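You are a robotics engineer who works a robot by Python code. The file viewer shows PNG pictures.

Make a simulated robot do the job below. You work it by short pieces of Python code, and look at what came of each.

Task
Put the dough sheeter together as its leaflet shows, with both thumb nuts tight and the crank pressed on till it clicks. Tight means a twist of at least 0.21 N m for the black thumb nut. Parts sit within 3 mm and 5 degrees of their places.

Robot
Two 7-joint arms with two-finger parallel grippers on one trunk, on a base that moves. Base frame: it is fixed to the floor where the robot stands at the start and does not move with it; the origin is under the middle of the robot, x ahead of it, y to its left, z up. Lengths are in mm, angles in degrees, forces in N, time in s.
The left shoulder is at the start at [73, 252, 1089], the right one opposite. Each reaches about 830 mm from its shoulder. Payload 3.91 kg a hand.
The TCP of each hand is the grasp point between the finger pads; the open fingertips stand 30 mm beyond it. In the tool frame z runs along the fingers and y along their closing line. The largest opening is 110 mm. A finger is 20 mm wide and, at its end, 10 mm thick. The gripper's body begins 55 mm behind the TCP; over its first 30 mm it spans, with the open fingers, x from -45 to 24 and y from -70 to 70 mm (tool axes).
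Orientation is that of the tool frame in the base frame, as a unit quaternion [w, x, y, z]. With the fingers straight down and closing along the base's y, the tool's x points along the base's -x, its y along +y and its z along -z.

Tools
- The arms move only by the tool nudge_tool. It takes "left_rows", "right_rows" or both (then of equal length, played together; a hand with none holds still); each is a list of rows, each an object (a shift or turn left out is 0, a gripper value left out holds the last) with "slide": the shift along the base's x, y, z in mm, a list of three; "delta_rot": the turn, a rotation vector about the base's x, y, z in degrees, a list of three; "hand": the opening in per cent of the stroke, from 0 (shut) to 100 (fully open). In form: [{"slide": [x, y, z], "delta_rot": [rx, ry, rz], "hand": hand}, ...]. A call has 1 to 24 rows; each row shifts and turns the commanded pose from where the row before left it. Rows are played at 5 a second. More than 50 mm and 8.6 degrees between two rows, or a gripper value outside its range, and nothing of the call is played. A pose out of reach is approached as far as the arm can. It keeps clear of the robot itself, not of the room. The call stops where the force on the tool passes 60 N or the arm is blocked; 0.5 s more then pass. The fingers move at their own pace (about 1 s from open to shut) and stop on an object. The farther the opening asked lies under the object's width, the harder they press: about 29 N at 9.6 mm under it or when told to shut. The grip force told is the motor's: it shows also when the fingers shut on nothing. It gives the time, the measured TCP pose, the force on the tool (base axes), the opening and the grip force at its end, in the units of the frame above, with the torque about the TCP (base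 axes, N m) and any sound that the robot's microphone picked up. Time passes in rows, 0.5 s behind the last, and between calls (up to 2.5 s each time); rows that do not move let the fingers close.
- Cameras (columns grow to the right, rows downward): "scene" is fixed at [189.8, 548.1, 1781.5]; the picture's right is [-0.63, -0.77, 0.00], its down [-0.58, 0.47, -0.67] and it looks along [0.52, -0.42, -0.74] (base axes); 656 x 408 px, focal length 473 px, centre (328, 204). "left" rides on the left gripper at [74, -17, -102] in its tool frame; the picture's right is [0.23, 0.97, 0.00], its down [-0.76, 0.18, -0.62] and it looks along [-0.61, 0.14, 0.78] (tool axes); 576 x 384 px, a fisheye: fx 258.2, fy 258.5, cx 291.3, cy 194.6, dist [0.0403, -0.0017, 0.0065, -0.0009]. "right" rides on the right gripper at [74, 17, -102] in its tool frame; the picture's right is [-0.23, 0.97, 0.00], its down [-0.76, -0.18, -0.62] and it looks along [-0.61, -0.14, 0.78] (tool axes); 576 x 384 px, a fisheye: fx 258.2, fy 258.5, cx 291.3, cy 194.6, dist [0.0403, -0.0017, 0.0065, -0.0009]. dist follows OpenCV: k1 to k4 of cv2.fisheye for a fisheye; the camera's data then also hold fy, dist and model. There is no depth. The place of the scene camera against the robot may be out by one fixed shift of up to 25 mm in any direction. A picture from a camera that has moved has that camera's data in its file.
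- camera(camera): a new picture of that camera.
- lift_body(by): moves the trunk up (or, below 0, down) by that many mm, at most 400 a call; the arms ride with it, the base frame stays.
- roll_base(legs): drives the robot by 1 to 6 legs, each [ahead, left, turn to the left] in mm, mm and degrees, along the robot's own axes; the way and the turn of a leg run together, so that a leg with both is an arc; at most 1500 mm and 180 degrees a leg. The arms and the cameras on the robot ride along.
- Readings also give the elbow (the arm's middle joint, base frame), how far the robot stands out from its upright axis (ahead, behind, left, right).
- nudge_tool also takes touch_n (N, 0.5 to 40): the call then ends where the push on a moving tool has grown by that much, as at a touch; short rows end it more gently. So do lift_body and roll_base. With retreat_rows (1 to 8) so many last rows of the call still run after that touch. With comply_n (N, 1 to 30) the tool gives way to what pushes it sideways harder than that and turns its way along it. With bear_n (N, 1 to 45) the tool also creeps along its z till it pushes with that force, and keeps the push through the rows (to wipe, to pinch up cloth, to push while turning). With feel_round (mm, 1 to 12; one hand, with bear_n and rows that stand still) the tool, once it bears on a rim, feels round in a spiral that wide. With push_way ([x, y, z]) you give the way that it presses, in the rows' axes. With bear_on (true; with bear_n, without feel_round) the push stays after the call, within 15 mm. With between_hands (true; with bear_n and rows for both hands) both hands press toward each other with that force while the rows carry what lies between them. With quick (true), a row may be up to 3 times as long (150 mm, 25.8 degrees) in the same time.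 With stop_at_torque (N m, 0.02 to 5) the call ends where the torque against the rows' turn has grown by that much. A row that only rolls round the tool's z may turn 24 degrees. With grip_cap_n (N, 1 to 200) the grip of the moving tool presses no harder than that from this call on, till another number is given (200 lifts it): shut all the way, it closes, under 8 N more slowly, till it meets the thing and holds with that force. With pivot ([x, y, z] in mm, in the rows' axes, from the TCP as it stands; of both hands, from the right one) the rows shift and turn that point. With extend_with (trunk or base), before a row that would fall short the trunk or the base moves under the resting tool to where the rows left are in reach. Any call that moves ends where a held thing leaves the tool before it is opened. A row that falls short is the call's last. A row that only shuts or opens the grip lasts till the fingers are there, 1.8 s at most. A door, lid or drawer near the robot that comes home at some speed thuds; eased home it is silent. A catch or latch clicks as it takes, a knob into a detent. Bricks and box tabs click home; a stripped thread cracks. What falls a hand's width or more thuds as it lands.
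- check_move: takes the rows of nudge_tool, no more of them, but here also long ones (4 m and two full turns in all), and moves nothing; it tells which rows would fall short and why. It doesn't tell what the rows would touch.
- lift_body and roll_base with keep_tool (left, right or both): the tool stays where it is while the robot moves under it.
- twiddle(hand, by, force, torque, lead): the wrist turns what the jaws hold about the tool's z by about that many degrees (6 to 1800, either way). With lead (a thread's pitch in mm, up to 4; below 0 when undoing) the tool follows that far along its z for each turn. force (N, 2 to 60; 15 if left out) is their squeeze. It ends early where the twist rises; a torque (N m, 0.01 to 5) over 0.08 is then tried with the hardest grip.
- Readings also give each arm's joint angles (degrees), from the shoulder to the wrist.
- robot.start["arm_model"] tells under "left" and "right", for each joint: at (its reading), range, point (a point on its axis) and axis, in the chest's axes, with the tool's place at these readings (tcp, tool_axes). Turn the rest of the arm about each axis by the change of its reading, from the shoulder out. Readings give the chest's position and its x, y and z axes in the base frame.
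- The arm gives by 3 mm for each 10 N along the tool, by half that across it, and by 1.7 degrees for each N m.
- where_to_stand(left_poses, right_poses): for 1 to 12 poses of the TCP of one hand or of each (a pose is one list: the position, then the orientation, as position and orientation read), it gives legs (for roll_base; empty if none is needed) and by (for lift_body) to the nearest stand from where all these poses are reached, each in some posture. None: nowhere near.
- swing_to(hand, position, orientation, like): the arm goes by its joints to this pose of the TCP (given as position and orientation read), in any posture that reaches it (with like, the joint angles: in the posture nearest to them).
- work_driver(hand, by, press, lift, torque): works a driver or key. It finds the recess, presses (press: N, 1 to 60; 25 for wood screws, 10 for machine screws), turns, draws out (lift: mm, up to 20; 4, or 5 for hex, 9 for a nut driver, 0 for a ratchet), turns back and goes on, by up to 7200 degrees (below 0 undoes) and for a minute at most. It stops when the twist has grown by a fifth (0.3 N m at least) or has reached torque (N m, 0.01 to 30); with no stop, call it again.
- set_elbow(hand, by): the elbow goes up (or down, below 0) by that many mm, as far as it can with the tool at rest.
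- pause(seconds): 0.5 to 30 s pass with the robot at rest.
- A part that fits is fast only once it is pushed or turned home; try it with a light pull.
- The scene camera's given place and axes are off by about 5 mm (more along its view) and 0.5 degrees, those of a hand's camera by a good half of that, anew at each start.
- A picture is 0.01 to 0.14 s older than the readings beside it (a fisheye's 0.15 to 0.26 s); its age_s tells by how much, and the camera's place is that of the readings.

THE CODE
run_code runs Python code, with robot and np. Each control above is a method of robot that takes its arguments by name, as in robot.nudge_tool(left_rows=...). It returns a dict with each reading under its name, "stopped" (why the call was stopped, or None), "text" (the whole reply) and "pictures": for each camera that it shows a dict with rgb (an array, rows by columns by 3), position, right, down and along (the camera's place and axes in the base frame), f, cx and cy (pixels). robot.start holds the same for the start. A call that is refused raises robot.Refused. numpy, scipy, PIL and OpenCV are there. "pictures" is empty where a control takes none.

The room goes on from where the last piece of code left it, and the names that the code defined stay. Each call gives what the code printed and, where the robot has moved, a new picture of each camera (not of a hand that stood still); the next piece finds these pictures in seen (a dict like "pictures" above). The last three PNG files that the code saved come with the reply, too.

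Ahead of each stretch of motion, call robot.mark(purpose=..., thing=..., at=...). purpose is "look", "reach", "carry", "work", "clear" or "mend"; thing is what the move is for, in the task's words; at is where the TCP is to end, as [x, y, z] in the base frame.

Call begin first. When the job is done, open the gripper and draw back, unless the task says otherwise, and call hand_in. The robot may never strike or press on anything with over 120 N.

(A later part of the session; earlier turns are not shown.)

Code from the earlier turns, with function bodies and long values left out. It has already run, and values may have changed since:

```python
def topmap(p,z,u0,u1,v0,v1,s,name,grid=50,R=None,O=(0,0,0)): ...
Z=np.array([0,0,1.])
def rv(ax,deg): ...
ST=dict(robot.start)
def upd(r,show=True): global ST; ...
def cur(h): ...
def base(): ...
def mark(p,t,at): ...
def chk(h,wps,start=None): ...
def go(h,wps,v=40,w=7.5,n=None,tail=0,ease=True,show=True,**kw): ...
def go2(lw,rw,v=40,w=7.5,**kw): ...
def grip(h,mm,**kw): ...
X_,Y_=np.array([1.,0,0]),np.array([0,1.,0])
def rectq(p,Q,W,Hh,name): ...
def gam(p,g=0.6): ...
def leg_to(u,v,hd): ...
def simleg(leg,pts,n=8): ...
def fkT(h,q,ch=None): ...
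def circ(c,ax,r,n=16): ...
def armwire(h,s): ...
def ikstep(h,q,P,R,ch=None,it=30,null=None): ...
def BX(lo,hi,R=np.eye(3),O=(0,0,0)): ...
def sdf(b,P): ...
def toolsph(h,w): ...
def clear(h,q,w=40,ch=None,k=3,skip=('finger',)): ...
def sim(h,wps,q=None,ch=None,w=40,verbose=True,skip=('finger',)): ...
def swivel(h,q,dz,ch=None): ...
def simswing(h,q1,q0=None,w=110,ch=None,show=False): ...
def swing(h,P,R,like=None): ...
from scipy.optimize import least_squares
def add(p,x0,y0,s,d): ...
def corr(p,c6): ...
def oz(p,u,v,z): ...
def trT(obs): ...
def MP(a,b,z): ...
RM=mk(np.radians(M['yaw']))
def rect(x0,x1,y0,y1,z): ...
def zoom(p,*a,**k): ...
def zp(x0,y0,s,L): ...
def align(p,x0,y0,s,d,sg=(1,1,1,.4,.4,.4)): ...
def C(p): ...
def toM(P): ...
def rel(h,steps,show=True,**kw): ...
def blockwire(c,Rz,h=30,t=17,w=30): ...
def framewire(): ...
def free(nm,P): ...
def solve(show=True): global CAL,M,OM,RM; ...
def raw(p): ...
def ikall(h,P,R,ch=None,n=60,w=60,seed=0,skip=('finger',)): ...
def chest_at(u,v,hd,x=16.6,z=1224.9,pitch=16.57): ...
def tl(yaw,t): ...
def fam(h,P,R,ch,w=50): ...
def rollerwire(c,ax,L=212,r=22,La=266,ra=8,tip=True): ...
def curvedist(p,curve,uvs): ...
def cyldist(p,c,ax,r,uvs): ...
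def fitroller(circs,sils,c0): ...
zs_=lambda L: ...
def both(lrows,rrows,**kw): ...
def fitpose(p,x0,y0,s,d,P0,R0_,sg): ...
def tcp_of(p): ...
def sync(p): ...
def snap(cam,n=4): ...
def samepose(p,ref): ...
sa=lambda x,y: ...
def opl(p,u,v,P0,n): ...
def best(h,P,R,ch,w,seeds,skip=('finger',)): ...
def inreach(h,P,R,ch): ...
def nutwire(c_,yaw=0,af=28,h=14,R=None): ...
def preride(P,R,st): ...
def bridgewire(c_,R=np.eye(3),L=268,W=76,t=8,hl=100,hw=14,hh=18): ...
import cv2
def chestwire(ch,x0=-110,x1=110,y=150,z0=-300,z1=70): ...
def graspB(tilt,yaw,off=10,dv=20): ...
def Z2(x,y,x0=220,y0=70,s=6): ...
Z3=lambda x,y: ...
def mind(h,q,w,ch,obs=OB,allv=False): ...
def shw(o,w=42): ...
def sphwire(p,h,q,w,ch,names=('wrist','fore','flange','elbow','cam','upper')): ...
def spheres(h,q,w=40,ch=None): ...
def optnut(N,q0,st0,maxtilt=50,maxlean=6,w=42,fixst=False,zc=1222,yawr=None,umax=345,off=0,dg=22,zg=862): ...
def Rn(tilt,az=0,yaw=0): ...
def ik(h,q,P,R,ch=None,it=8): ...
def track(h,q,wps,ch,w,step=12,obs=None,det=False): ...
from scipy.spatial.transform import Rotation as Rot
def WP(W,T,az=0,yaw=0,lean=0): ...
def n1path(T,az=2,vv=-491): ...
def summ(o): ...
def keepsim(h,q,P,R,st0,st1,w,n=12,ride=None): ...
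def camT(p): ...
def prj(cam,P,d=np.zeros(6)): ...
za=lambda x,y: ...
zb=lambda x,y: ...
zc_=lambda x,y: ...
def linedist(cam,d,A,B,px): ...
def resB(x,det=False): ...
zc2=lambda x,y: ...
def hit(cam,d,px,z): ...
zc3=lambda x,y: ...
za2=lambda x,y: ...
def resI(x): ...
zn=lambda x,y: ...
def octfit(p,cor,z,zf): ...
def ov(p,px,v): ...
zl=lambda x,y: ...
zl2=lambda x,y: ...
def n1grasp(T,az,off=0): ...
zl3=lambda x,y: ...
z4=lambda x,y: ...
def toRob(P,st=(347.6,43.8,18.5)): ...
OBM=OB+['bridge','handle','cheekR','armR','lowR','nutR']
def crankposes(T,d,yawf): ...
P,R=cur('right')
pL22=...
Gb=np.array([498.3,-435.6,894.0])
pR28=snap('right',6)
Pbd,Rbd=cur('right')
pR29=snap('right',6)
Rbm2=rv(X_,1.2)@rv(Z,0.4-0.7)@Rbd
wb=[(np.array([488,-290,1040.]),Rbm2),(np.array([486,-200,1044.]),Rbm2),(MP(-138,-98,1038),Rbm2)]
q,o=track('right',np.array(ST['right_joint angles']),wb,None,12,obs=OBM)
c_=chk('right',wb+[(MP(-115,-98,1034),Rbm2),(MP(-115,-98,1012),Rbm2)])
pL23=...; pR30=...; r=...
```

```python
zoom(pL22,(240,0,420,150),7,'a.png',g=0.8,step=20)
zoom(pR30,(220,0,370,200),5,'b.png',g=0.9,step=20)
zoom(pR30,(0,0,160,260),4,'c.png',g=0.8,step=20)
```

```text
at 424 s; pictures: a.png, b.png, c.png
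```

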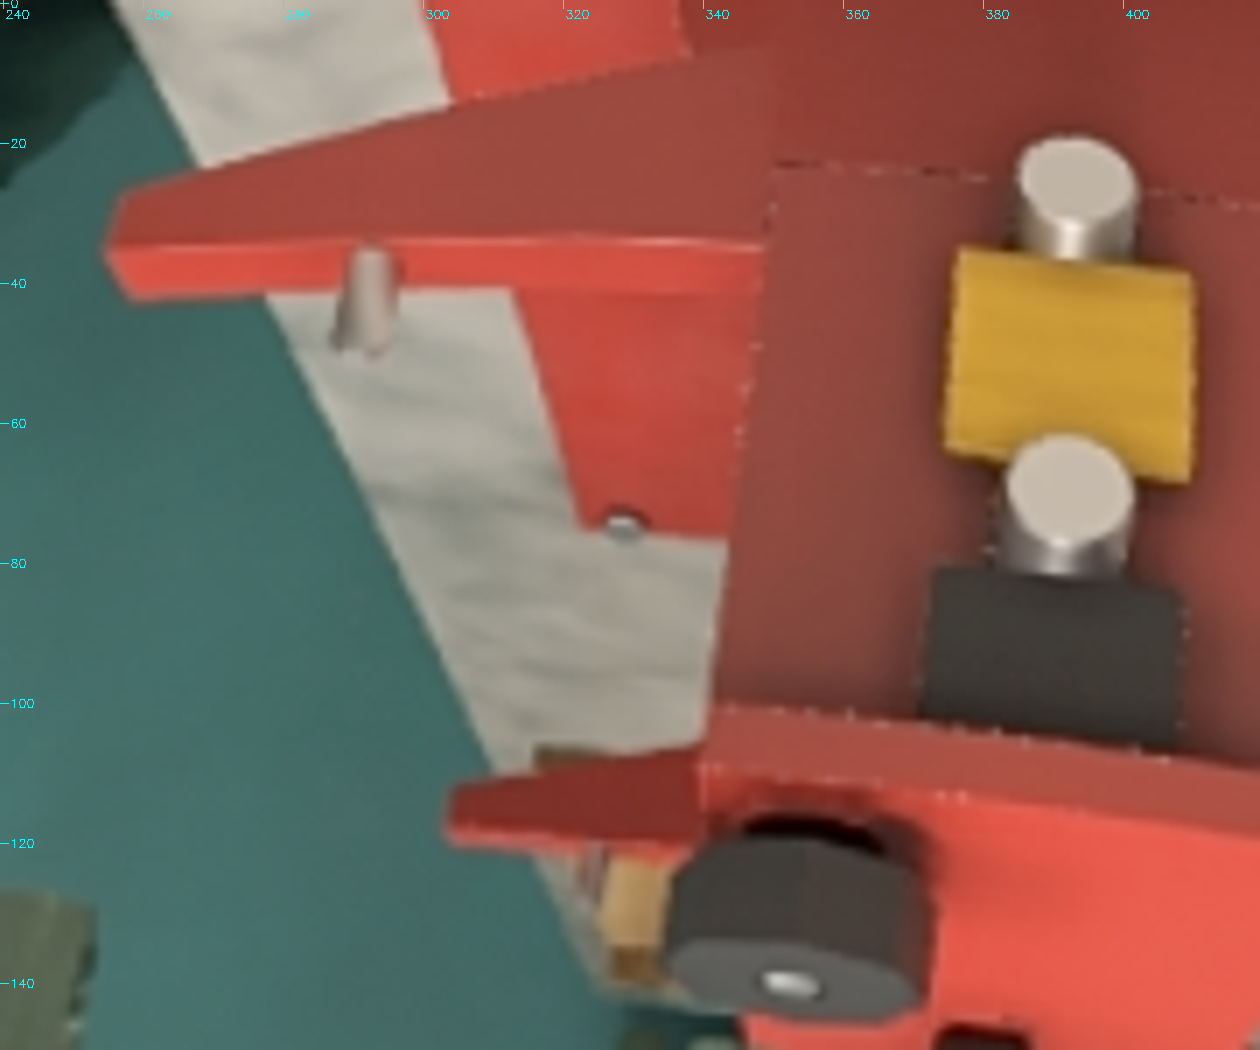

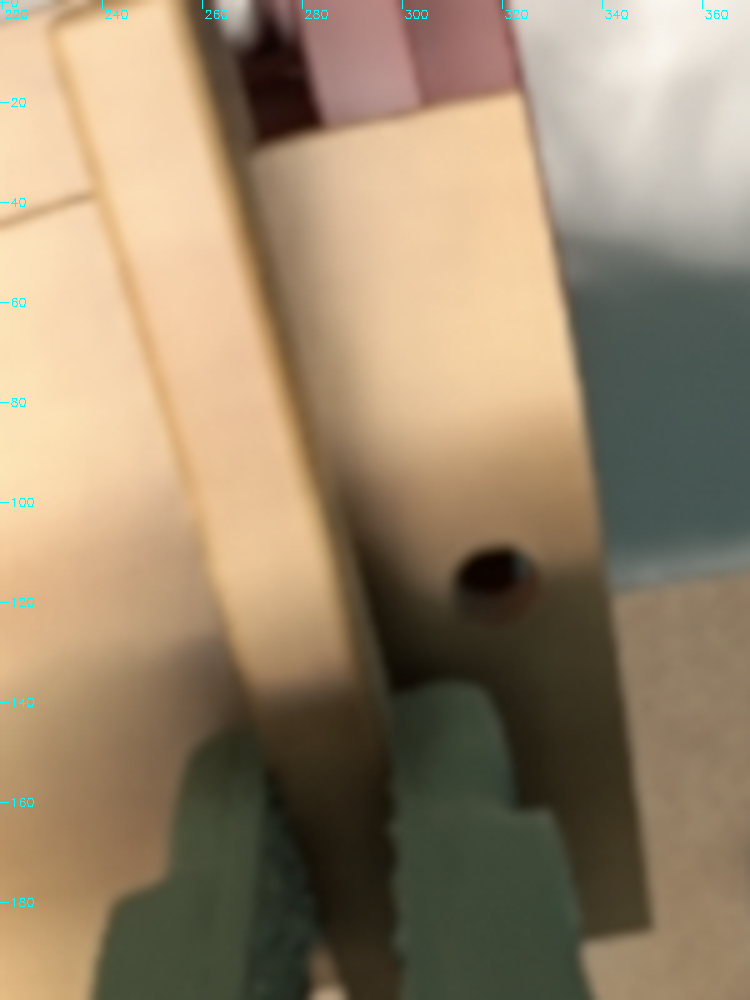

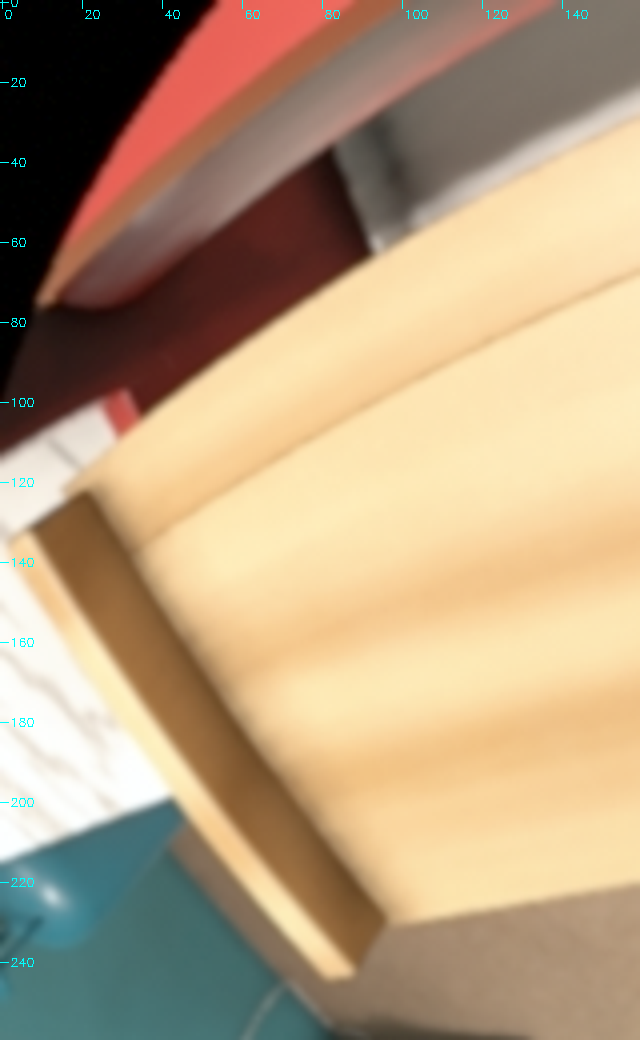

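```python
cl2,cr2=camT(pL22),camT(pR30)
ZZ=lambda x0,y0,s:(lambda x,y:np.array(zp(x0,y0,s,[(x,y)])[0]))
l1,l2,r1,r2=ZZ(200,0,5),ZZ(240,0,7),ZZ(220,0,5),ZZ(0,0,4)
pri=np.array([129.5,-50,49.5,10,91.5,103.3,14,65,-135,-95.4]); sg=np.array([2,2,2,1,2,2,1.5,3,2,1])
def resD(x,det=False):
    c_=x[:3]; Rb=Rot.from_rotvec(np.radians(x[3:6])).as_matrix(); dl=x[6:12]; dr=x[12:18]
    Wb,af,ar,t,bi,bo,hr,aR,at,ap=x[18:]
    B=lambda a,b,z=0: c_+Rb@np.array([a,b,z]); e=[]
    for P,px,s in [(B(0,117),l1(312,335),.3),(B(af,Wb),l1(73,318),.5),(B(af,Wb,-t),l1(84,277),.5),(B(ar,Wb),l1(549,301),.5),(B(ar,Wb,-t),l1(556,258),.5),(B(af,bo,hr),l1(124,444),.6),(B(af,bi,hr),l1(141,468),.6),(B(aR,bo,hr),l1(644,456),.6),(B(af,-bi),l1(400,650),.6),(B(aR,-(bi+bo)/2,hr),l1(714,736),1),
        (MP(at,122.5,972),l2(103,251),.5),(MP(at,111.4,972),l2(127,301),.5),(MP(-40,122.5,972),l2(765,245),.5),(MP(ap,117,972),l2(373,264),.4),(MP(-25.8,117,1073.6),l2(790,983),.4),(MP(at,-111.4,972),l2(442,828),.5),(MP(ap,-117,972),l2(595,845),.7),(MP(25.8,-117,1073.6),l1(935,932),1)]:
        e+=list((prj(cl2,P,dl)[0]-px)/s)
    for P,px,s in [(B(0,-117),r1(496,586),.5),(B(ar,-Wb),r1(523,91),.6),(B(af,-Wb),r1(653,931),.6),(B(aR,-bi,hr),r1(50,31),1),(B(aR,bi),r2(88,489),.8),(B(aR,bi,hr),r2(28,531),.8),(B(af,bi),r2(388,923),.7),(B(af,bi,hr),r2(355,974),.7),(MP(-40,111.4,972),r2(127,390),.8),(MP(-40,122.5,972),r2(101,402),.8)]:
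        e+=list((prj(cr2,P,dr)[0]-px)/s)
    for b_,px in [(-111.4,r1(300,2)),(-111.4,r1(325,128)),(-122.5,r1(397,2)),(-122.5,r1(422,107))]:
        e.append(linedist(cr2,dr,MP(-20,b_,972),MP(-135,b_,972),px)/0.6)
    if det: print(np.round(e,1))
    return np.r_[e,dl[:3]/3,dl[3:]/0.5,dr[:3]/3,dr[3:]/0.5,(x[18:]-pri)/sg]
s_=least_squares(resD,np.r_[509,121,1004,0,0,0.4,np.zeros(12),pri]); resD(s_.x,True); xD=s_.x.copy(); print(xD.round(2))
print(np.sqrt(np.diag(np.linalg.inv(s_.jac.T@s_.jac)))[:6].round(2), MP(xD[-1],0,972), cur('right')[0])
```

```text
[ 0.8  1.   0.1 -0.3  0.5  0.4 -0.4 -0.   0.  -0.4 -1.3  0.6 -0.2 -1.3 -1.2  0.2 -0.1  0.4  0.5 -0.6 -0.5  0.4  0.4 -1.3 -0.2  0.1 -0.2 -0.1  0.6
 -0.2  0.3 -0.4  0.5  0.7 -0.8  0.2 -0.6  0.8 -0.3 -0.1  0.4 -0.4  0.1 -0.2  0.3 -0.2 -0.  -0.9  0.5 -0.3 -0.  -0.  -1.1 -0.2  0.2  1.6 -0.7  1.2
  0.5 -0. ]
[ 505.83  118.11 1005.38    0.48    0.2     0.82   -0.86   -0.8     0.29   -0.19    0.22    0.11   -0.61   -0.82   -1.54   -0.32   -0.17    0.16
  129.25  -49.22   49.97    9.69   91.61  101.01   16.16   64.73 -135.49  -95.43]
[0.6  0.35 0.62 0.25 0.3  0.24] [530.72 120.56 972.  ] [ 488.27   22.75 1037.69]
at 424 s; pictures: none, as the robot has not moved
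```

```python
P0,R0=cur('right'); cD=xD[:3]; RDb=Rot.from_rotvec(np.radians(xD[3:6])).as_matrix()
dR=RM@RDb.T; P1=MP(-95.4,0,1001.2)+dR@(P0-cD); R1=dR@R0
mark('carry','feed board',P1-[0,0,19])
r=go('right',[(P1,R1)],v=7)
pR31=snap('right',6); pL24=snap('left',6)
zoom(pR31,(220,0,370,200),5,'a.png',g=0.8,step=20);zoom(pL24,(200,0,440,200),5,'b.png',g=0.8,step=20)
print(cur('right')[0]-P1)
```

```text
t 425.0 stopped: None | right joints allow a turn about the tool's z of: [70.0, -260.0]
  r P [ 513.1   29.4 1033. ] z [ 0.01  0.01 -1.  ] y [ 0.   -1.   -0.01] F [-0.9  0.5 -2. ] T [-0.21  0.08  0.01] w 11.7 g 28.5 el [ 515. -278. 1175.] q [98, 29, -80, 131, -93, 99, 96]
[ 0.97  0.59 -1.32]
at 425 s; pictures: scene, right, a.png, b.png
```

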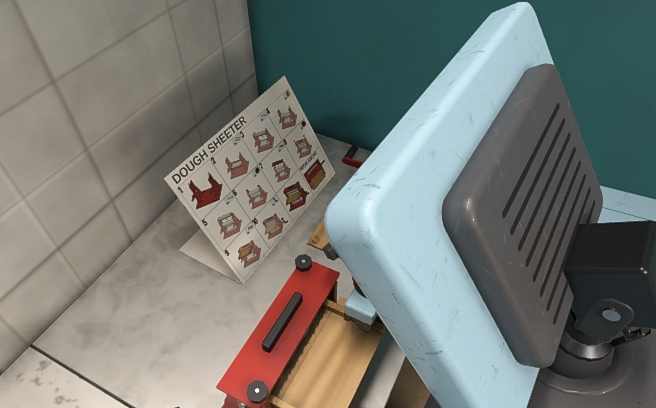

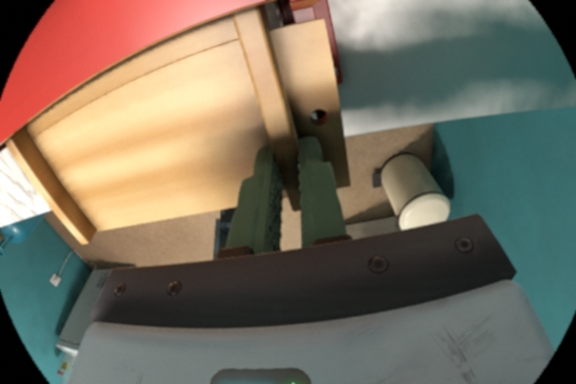

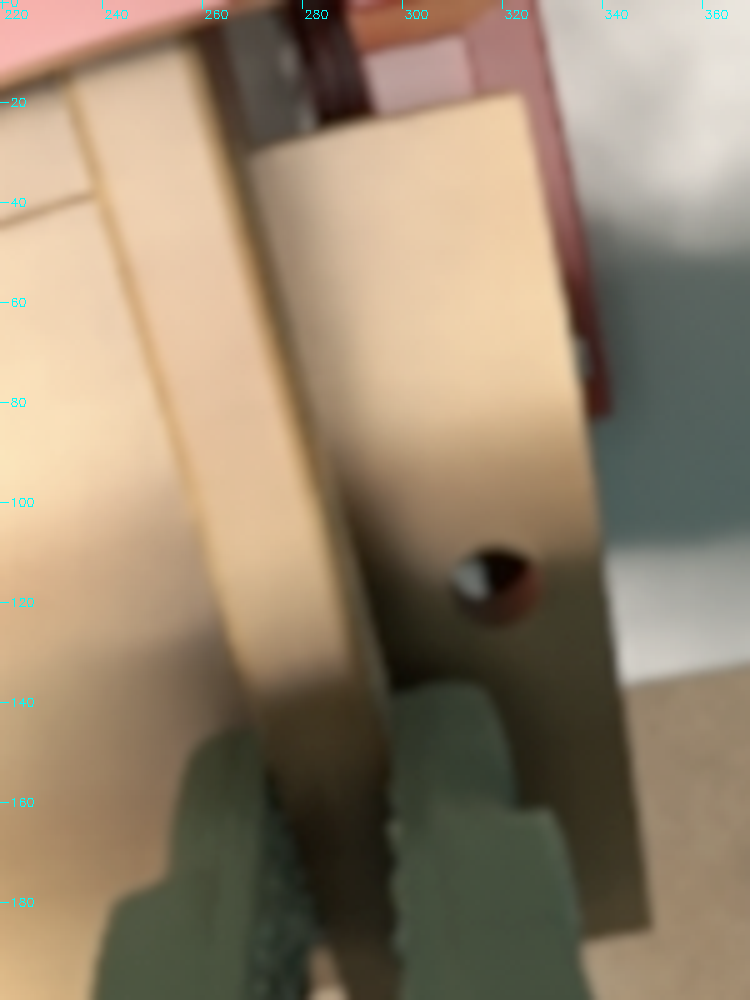

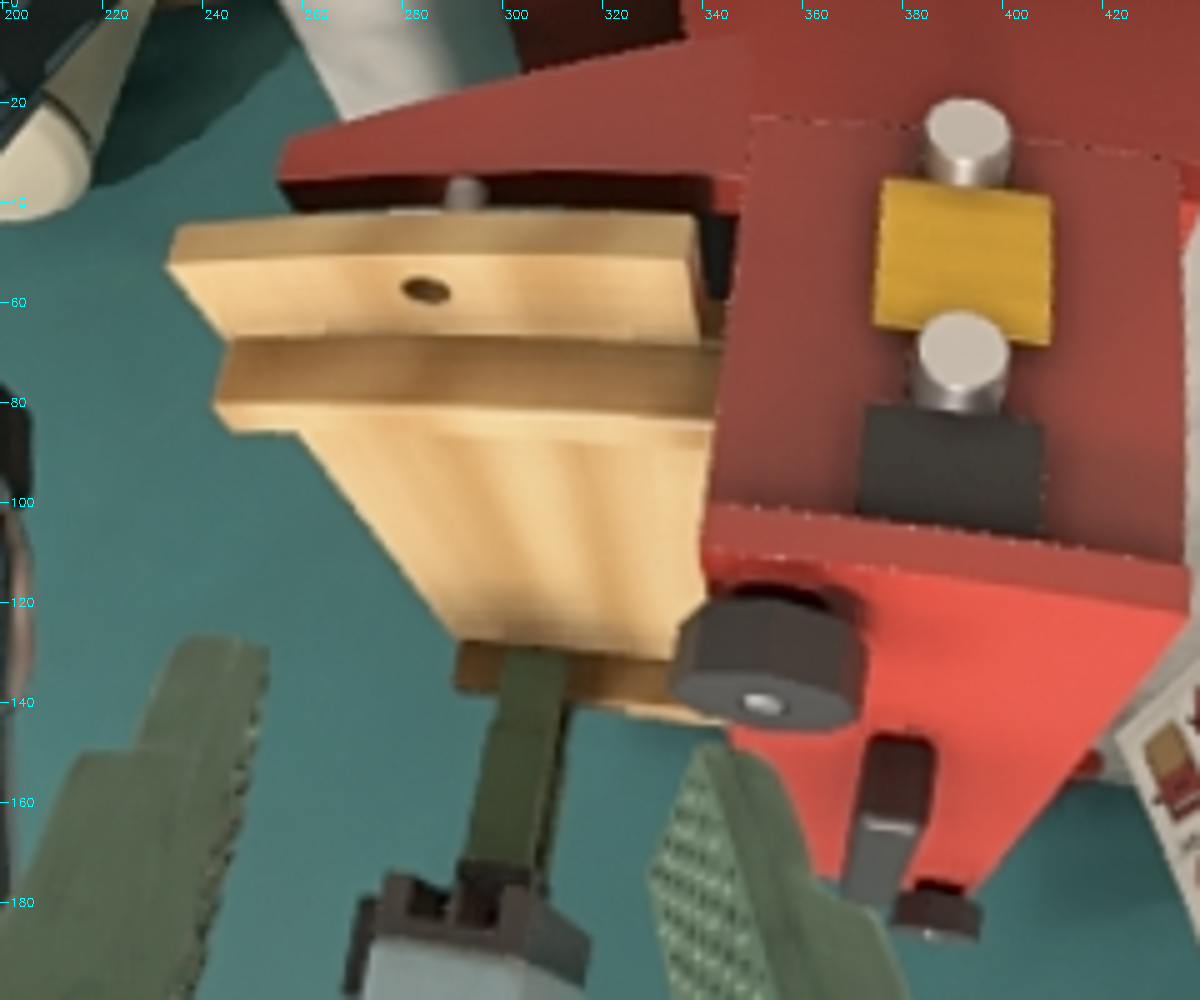

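```python
cr3=camT(pR31)
zoom(pR31,(300,100,340,135),20,'a.png',g=0.6,step=10); zoom(pL24,(250,20,350,80),12,'b.png',g=0.7,step=10)
sh=cv2.phaseCorrelate(cv2.cvtColor(np.asarray(pL22['rgb']).astype(np.uint8),cv2.COLOR_RGB2GRAY)[10:150,355:450].astype(float),cv2.cvtColor(np.asarray(pL24['rgb']).astype(np.uint8),cv2.COLOR_RGB2GRAY)[10:150,355:450].astype(float))
def ecc(p,q_,box):
    g=lambda p:cv2.cvtColor(np.asarray(p['rgb']).astype(np.uint8),cv2.COLOR_RGB2GRAY)[box[1]:box[3],box[0]:box[2]].astype(np.float32)
    return cv2.findTransformECC(g(p),g(q_),np.eye(2,3,dtype=np.float32),cv2.MOTION_TRANSLATION)[1][:,2]
s23=ecc(pL22,pL23,(355,10,450,150)); s24=ecc(pL22,pL24,(355,10,450,150)); print(s23,s24)
def resE(x,det=False):
    c_=x[:3]; Rb=Rot.from_rotvec(np.radians(x[3:6])).as_matrix(); dl=xD[6:12]; dr=x[6:12]
    Wb,af,ar,t,bi,bo,hr,aR,at,ap=xD[18:]
    B=lambda a,b,z=0: c_+Rb@np.array([a,b,z]); e=[]
    for P,px,s in [(B(0,117),l1(426,290),.3),(B(af,Wb),l1(165,266),.5),(B(af,Wb,-t),l1(176,226),.5),(B(ar,Wb),l1(690,259),.5),(B(ar,Wb,-t),l1(696,214),.5),(B(af,bo,hr),l1(212,403),.6),(B(af,bi,hr),l1(231,432),.6),(B(af,-bi),l1(459,640),.6)]:
        e+=list((prj(cl2,P,dl)[0]-(px-s24))/s)
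    for P,px,s in [(B(0,-117),r1(496,586),.5),(B(ar,-Wb),r1(523,91),.6),(B(af,-Wb),r1(653,931),.6),(B(aR,bi),r2(88,489),.8),(B(aR,bi,hr),r2(28,531),.8),(B(af,bi),r2(388,923),.7),(B(af,bi,hr),r2(355,974),.7)]:
        e+=list((prj(cr3,P,dr)[0]-px)/s)
    for P,px in [(MP(-40,-111.4,972),r1(360,57)),(MP(-40,-122.5,972),r1(462,34))]: e+=list((prj(cr3,P,dr)[0]-px)/0.7)
    if det: print(np.round(e,1))
    return np.r_[e,(dr[:3]-xD[12:15])/1.5,(dr[3:]-xD[15:18])/0.3]
s_=least_squares(resE,np.r_[530,121,1001,0,0,0.4,xD[12:18]]); resE(s_.x,True); xE=s_.x.copy(); print(xE.round(2))
Rb=Rot.from_rotvec(np.radians(xE[3:6])).as_matrix()
for b_ in (117,-117): print((xE[:3]+Rb@[0,b_,0]-MP(-95.4,b_,0)).round(1))
print(prj(cr3,[MP(-95.4,-117,988),MP(-95.4,-117,972),MP(-95.4,-111.4,972),xE[:3]+Rb@[0,-117,-9.7]],xE[6:12]))
```

```text
[-0.23  0.67] [-0.2   0.19]
[ 0.9  1.1  1.4  0.3  1.8  0.3 -1.2 -0.7 -1.2 -0.2 -0.7  1.  -0.9 -1.8 -0.5 -0.4 -0.7  0.8 -0.5 -0.1  0.4 -0.4  0.2  0.  -0.1 -0.7  0.3  0.1 -0.1
  0.4  0.9 -0.4 -0.3  0.4]
[ 529.41  124.87 1000.04    0.1     0.46    0.32   -2.42    2.42   -1.81   -0.15    0.09    0.02]
[  -1.2    4.3 1000.2]
[ -1.5   4.3 999.8]
[[323.56 105.83]
 [320.96  97.57]
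 [312.22  99.29]
 [316.93 111.  ]]
at 425 s; pictures: a.png, b.png
```

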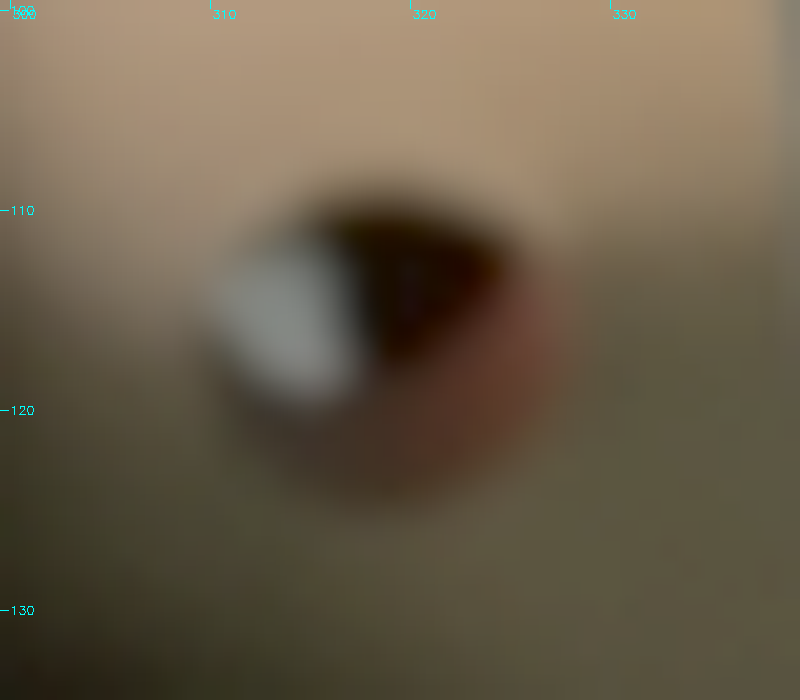

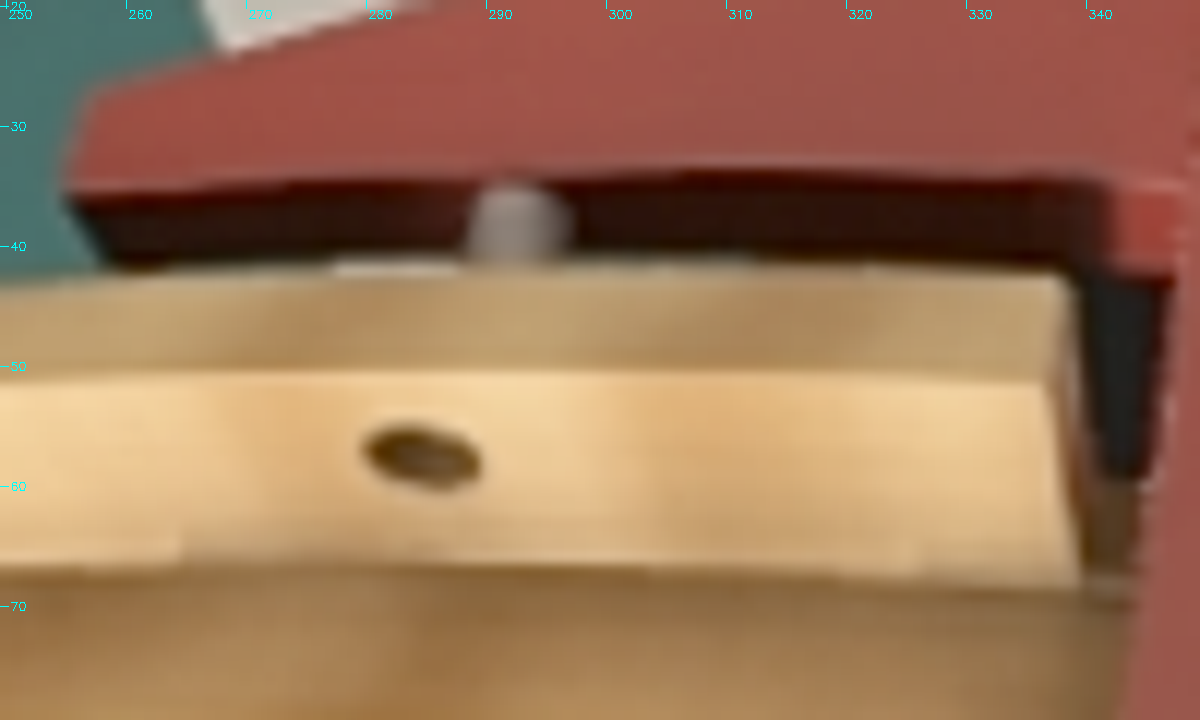

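```python
mark('carry','feed board',cur('right')[0]+[1.3,-4.3,-18])
r=rel('right',[(0.7,-2.2,0),(0.6,-2.1,0)])
pR32=snap('right',6); pL25=snap('left',6)
zoom(pR32,(220,0,370,200),5,'c.png',g=0.8,step=20); zoom(pR32,(300,100,340,135),20,'a.png',g=0.6,step=10); zoom(pL25,(200,0,440,200),5,'b.png',g=0.8,step=20)
s25=ecc(pL22,pL25,(355,10,450,150)); print(s25, ecc(pL24,pL25,(228,44,335,90)))
```

```text
t 425.7 stopped: None | right joints allow a turn about the tool's z of: [70.0, -260.0]
  r P [ 514.5   25.7 1033.9] z [ 0.01  0.01 -1.  ] y [ 0.   -1.   -0.01] F [ 0.3 -0.  -2.8] T [-0.24  0.07  0.01] w 11.7 g 29.5 el [ 515. -283. 1174.] q [98, 30, -80, 131, -93, 99, 95]
[-0.13  0.09] [2.61 0.88]
at 426 s; pictures: scene, c.png, a.png, b.png
```

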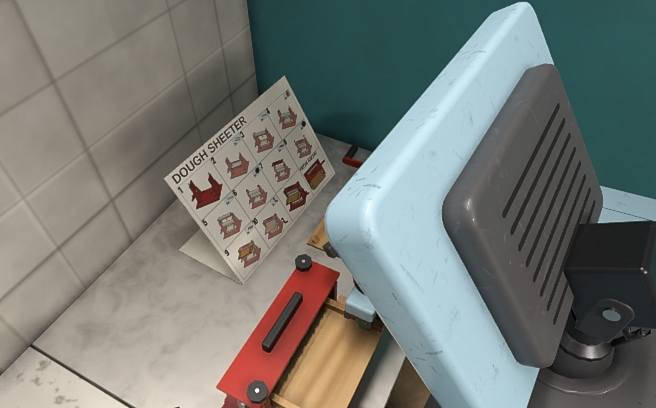

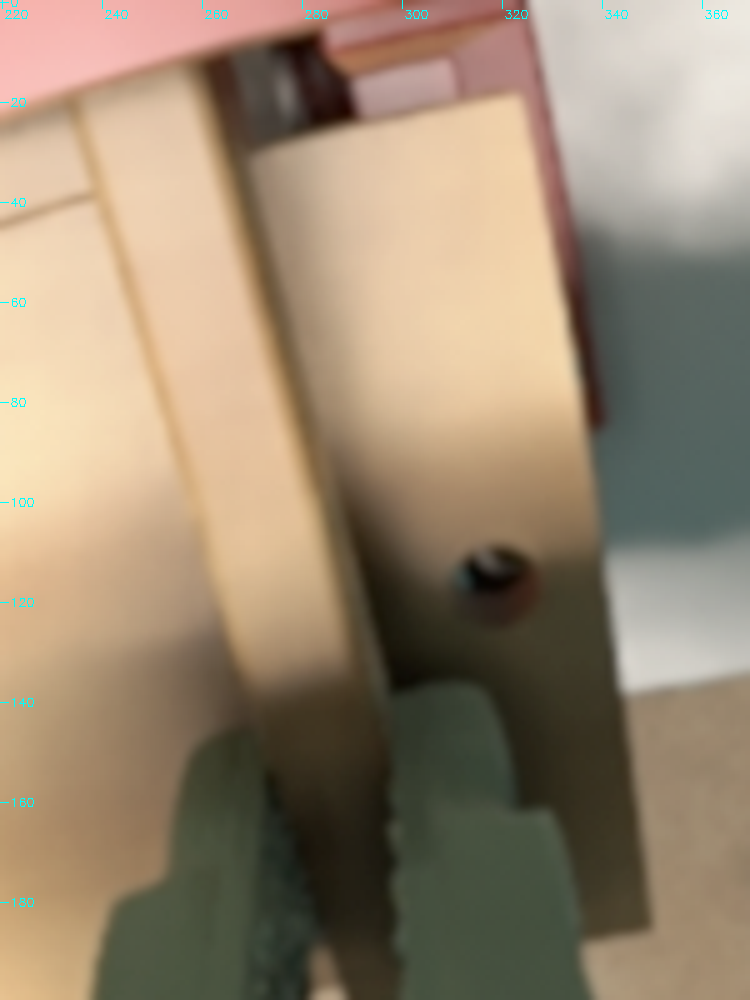

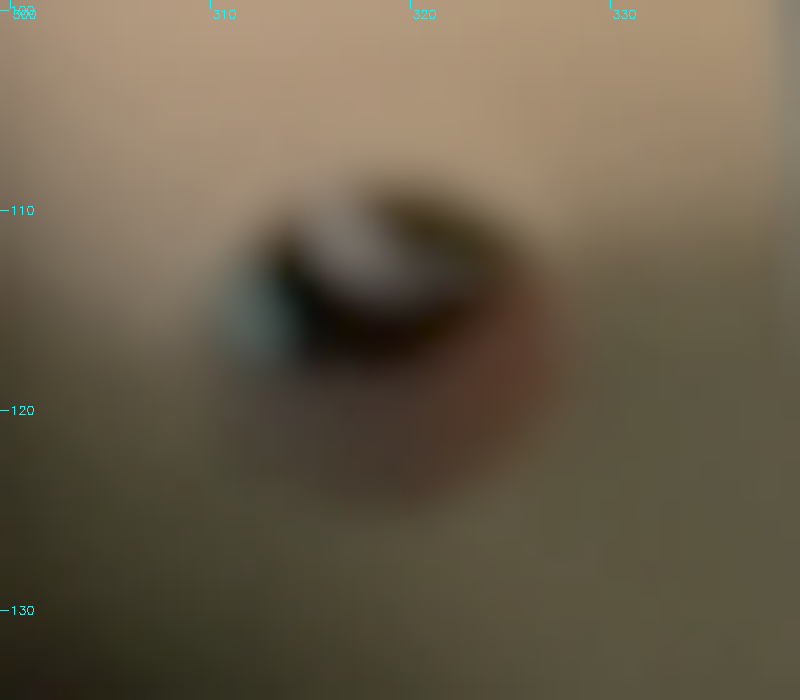

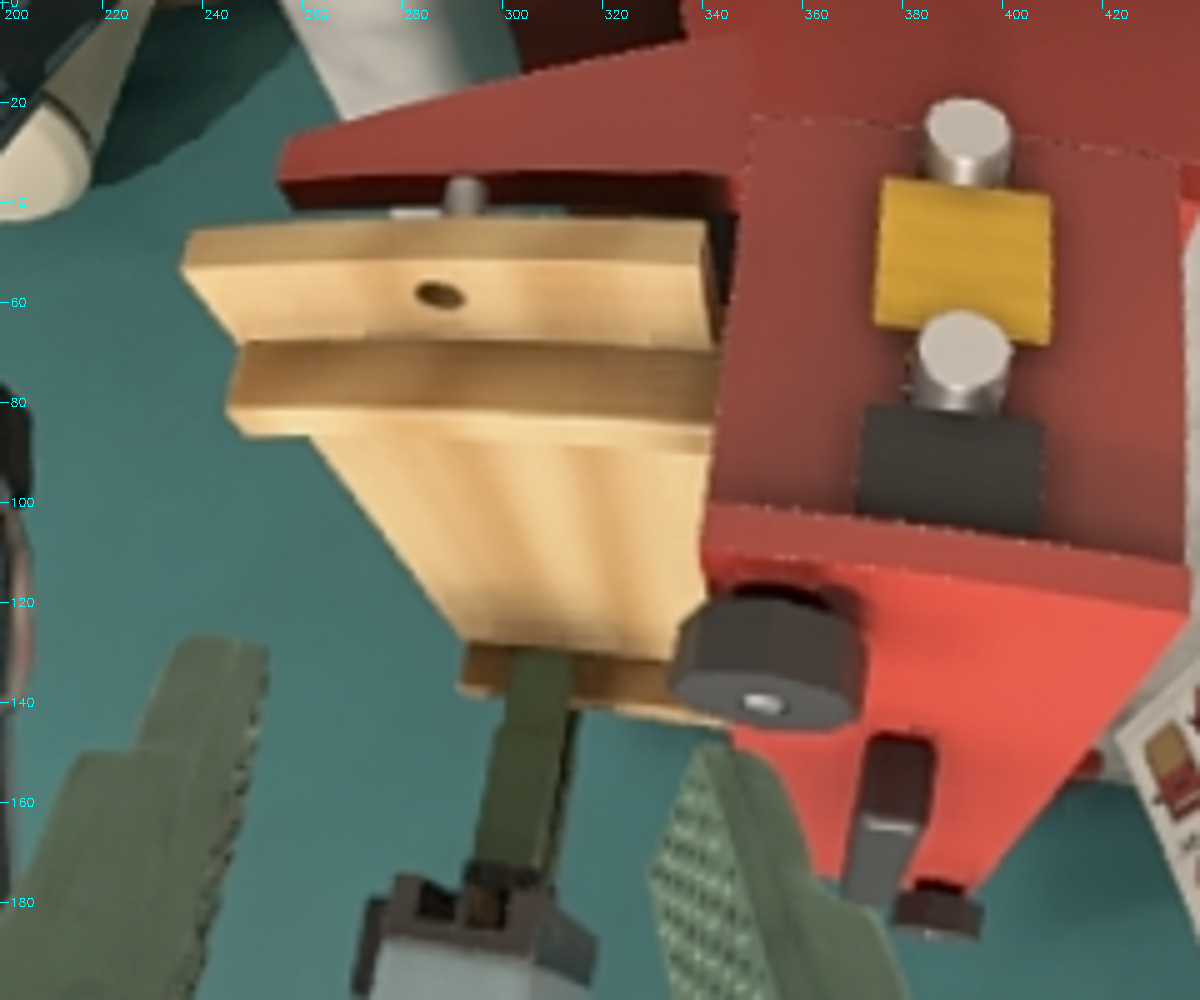

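```python
cr4=camT(pR32)
def resF(x,det=False):
    c_=x[:3]; Rb=Rot.from_rotvec(np.radians(x[3:6])).as_matrix(); dl=xD[6:12]; dr=x[6:12]
    Wb,af,ar,t,bi,bo,hr,aR,at,ap=xD[18:]
    B=lambda a,b,z=0: c_+Rb@np.array([a,b,z]); e=[]
    for P,px,s in [(B(0,117),l1(440,295),.3),(B(af,Wb),l1(179,270),.5),(B(af,Wb,-t),l1(190,230),.5),(B(ar,Wb),l1(701,265),.5),(B(ar,Wb,-t),l1(707,221),.5),(B(af,bo,hr),l1(224,406),.6),(B(af,bi,hr),l1(244,435),.6),(B(af,-bi),l1(465,642),.6)]:
        e+=list((prj(cl2,P,dl)[0]-(px-s25))/s)
    for P,px,s in [(B(0,-117),r1(496,586),.5),(B(ar,-Wb),r1(523,91),.6),(B(af,-Wb),r1(653,931),.6),(B(aR,bi),r2(88,489),.8),(B(aR,bi,hr),r2(28,531),.8),(B(af,bi),r2(388,923),.7),(B(af,bi,hr),r2(355,974),.7)]:
        e+=list((prj(cr4,P,dr)[0]-px)/s)
    for P,px in [(MP(-40,-111.4,972),r1(347,79)),(MP(-40,-122.5,972),r1(451,56)),(MP(-95.4,-117,987.5),np.array([320.5,108.8]))]: e+=list((prj(cr4,P,dr)[0]-px)/0.7)
    if det: print(np.round(e,1))
    return np.r_[e,(dr[:3]-xD[12:15])/2,(dr[3:]-xD[15:18])/0.3]
s_=least_squares(resF,xE); resF(s_.x,True); xF=s_.x.copy(); print(xF.round(2))
Rb=Rot.from_rotvec(np.radians(xF[3:6])).as_matrix()
E_=[(xF[:3]+Rb@[0,b_,0]-MP(-95.4,b_,0)).round(1) for b_ in (117,-117)]; print(E_)
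e_=np.mean(E_,0)[:2]
if np.abs(e_).max()<3:
    mark('carry','feed board',cur('right')[0]+[-e_[0],-e_[1],-18])
    r=rel('right',[(-e_[0],-e_[1],0),(0,0,-0.5),(0,0,-1.5),(0,0,-1.5),(0,0,-2)]+[(0,0,-2.5)]*4+[(0,0,-1.3)]*6,touch_n=4)
    pR33=snap('right',6); pL26=snap('left',6)
    zoom(pR33,(220,0,370,200),5,'c.png',g=0.8,step=20); zoom(pL26,(200,0,440,200),5,'b.png',g=0.8,step=20)
```

```text
[ 0.1  1.1  1.2  0.1  1.6  0.1 -0.5 -0.3 -0.6 -0.2 -0.6  1.  -1.3 -1.7 -0.2 -0.2 -0.6  0.7 -0.4 -0.2  0.4 -0.4  0.4 -0.1  0.  -0.9  0.3  0.1 -0.1
  0.4  1.  -0.5 -1.   0.1  0.3  0.4]
[ 531.37  122.97 1000.26   -0.02    0.29    0.34   -1.41    4.17   -3.16   -0.32   -0.      0.08]
[array([   0.8,    2.4, 1000.2]), array([   0.5,    2.4, 1000.3])]
t 427.5 stopped: stopped in row 6 (right hand): the force on the tool changed by as much as was asked; the commanded pose now lies on the row's line, as far along as the tool got | right joints allow a turn about the tool's z of: [80.0, -260.0] / stopped in row 6 (right hand): the force on the tool changed by as much as was asked; the commanded pose now lies on the row's line, as far along as the tool got
  r P [ 514.9   23.3 1030.1] z [ 0.01  0.01 -1.  ] y [ 0.01 -1.   -0.01] F [-0.5  4.2 -3.3] T [-0.19  0.06  0.03] w 11.7 g 29.1 el [ 514. -283. 1170.] q [97, 30, -80, 132, -93, 99, 95]
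at 427 s; pictures: scene, right, c.png, b.png
```

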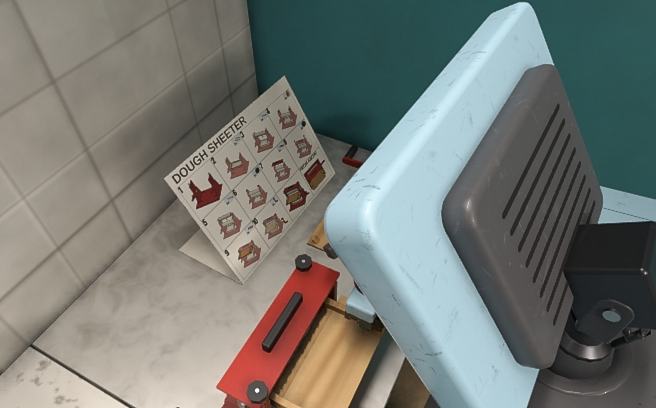

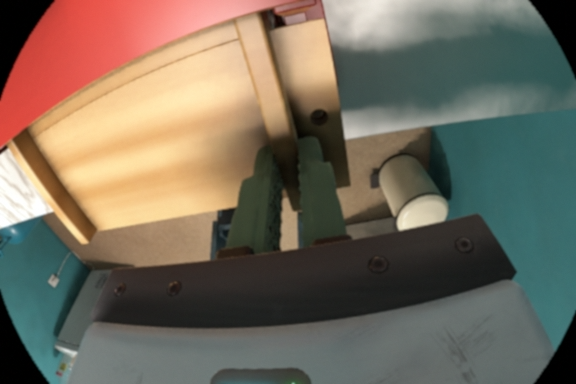

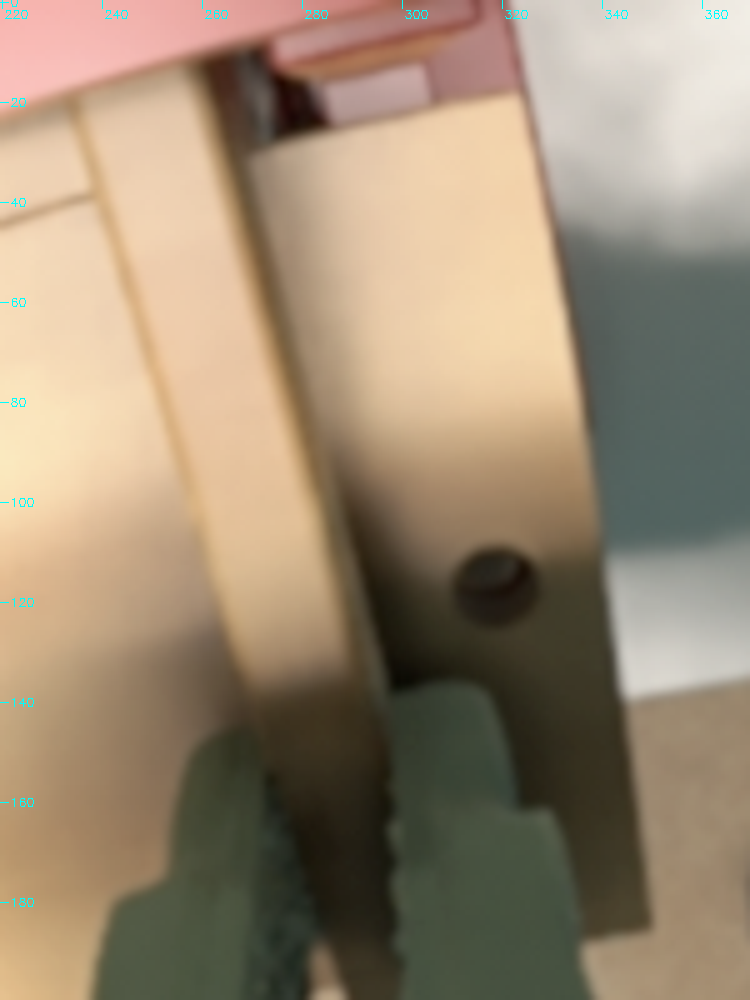

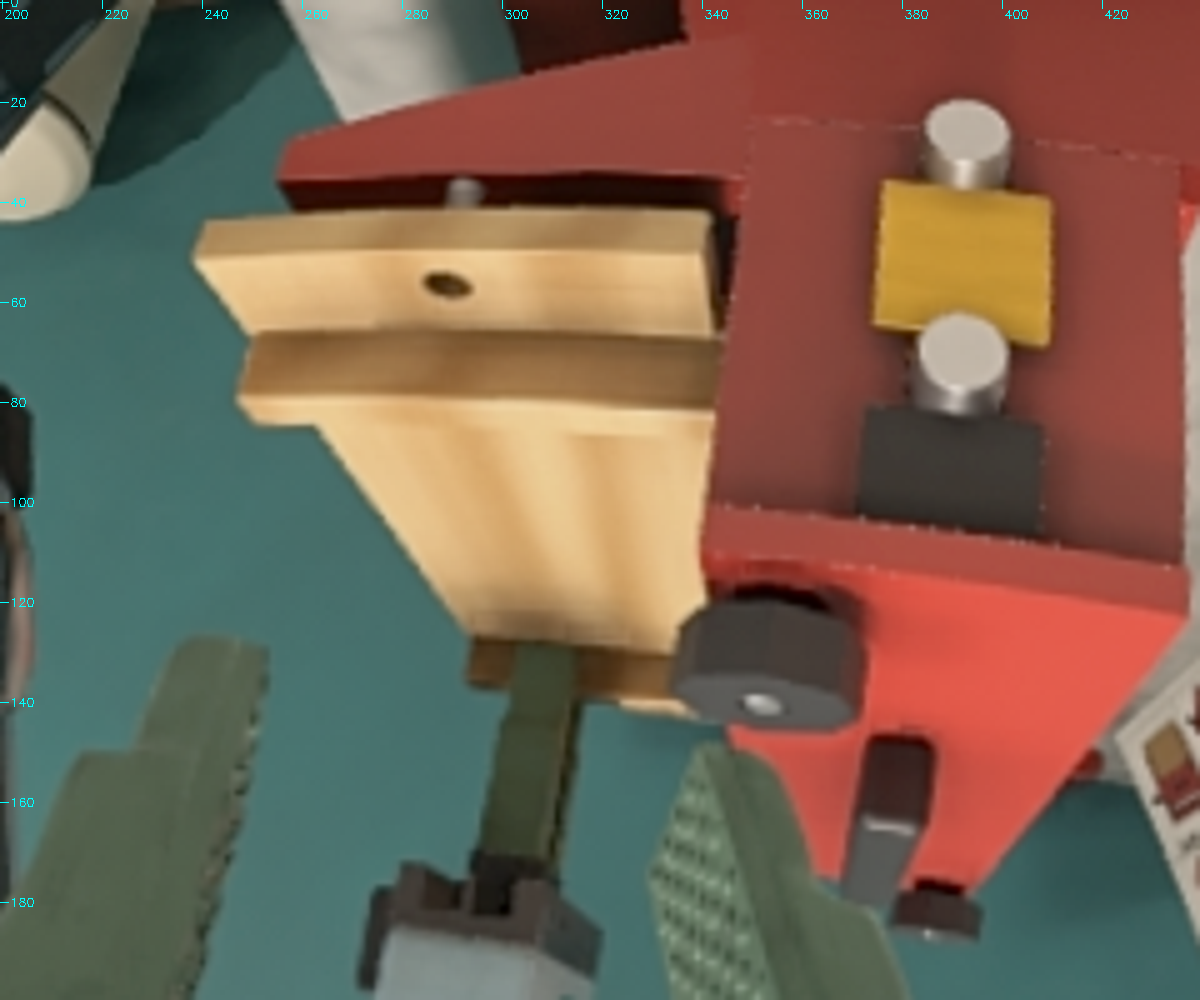

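```python
mark('carry','feed board',cur('right')[0]+[0,0.8,-14.5])
r=rel('right',[(0,0.8,-1),(0,0,-2),(0,0,-2.5),(0,0,-2.5),(0,0,-2.5),(0,0,-2)]+[(0,0,-1.3)]*6,touch_n=6)
pR34=snap('right',6); pL27=snap('left',6)
zoom(pR34,(220,0,370,200),5,'c.png',g=0.8,step=20); zoom(pL27,(200,0,440,200),5,'b.png',g=0.8,step=20)
```

```text
t 428.7 stopped: stopped in row 4 (right hand): the force on the tool changed by as much as was asked; the commanded pose now lies on the row's line, as far along as the tool got | right joints allow a turn about the tool's z of: [80.0, -260.0] / stopped in row 4 (right hand): the force on the tool changed by as much as was asked; the commanded pose now lies on the row's line, as far along as the tool got
  r P [ 513.5   23.6 1027.7] z [ 0.01  0.   -1.  ] y [ 0. -1. -0.] F [-0.2  2.3 -2.3] T [-0.2   0.05  0.04] w 11.7 g 29.0 el [ 512. -281. 1169.] q [97, 30, -81, 132, -94, 99, 95]
at 429 s; pictures: scene, c.png, b.png
```

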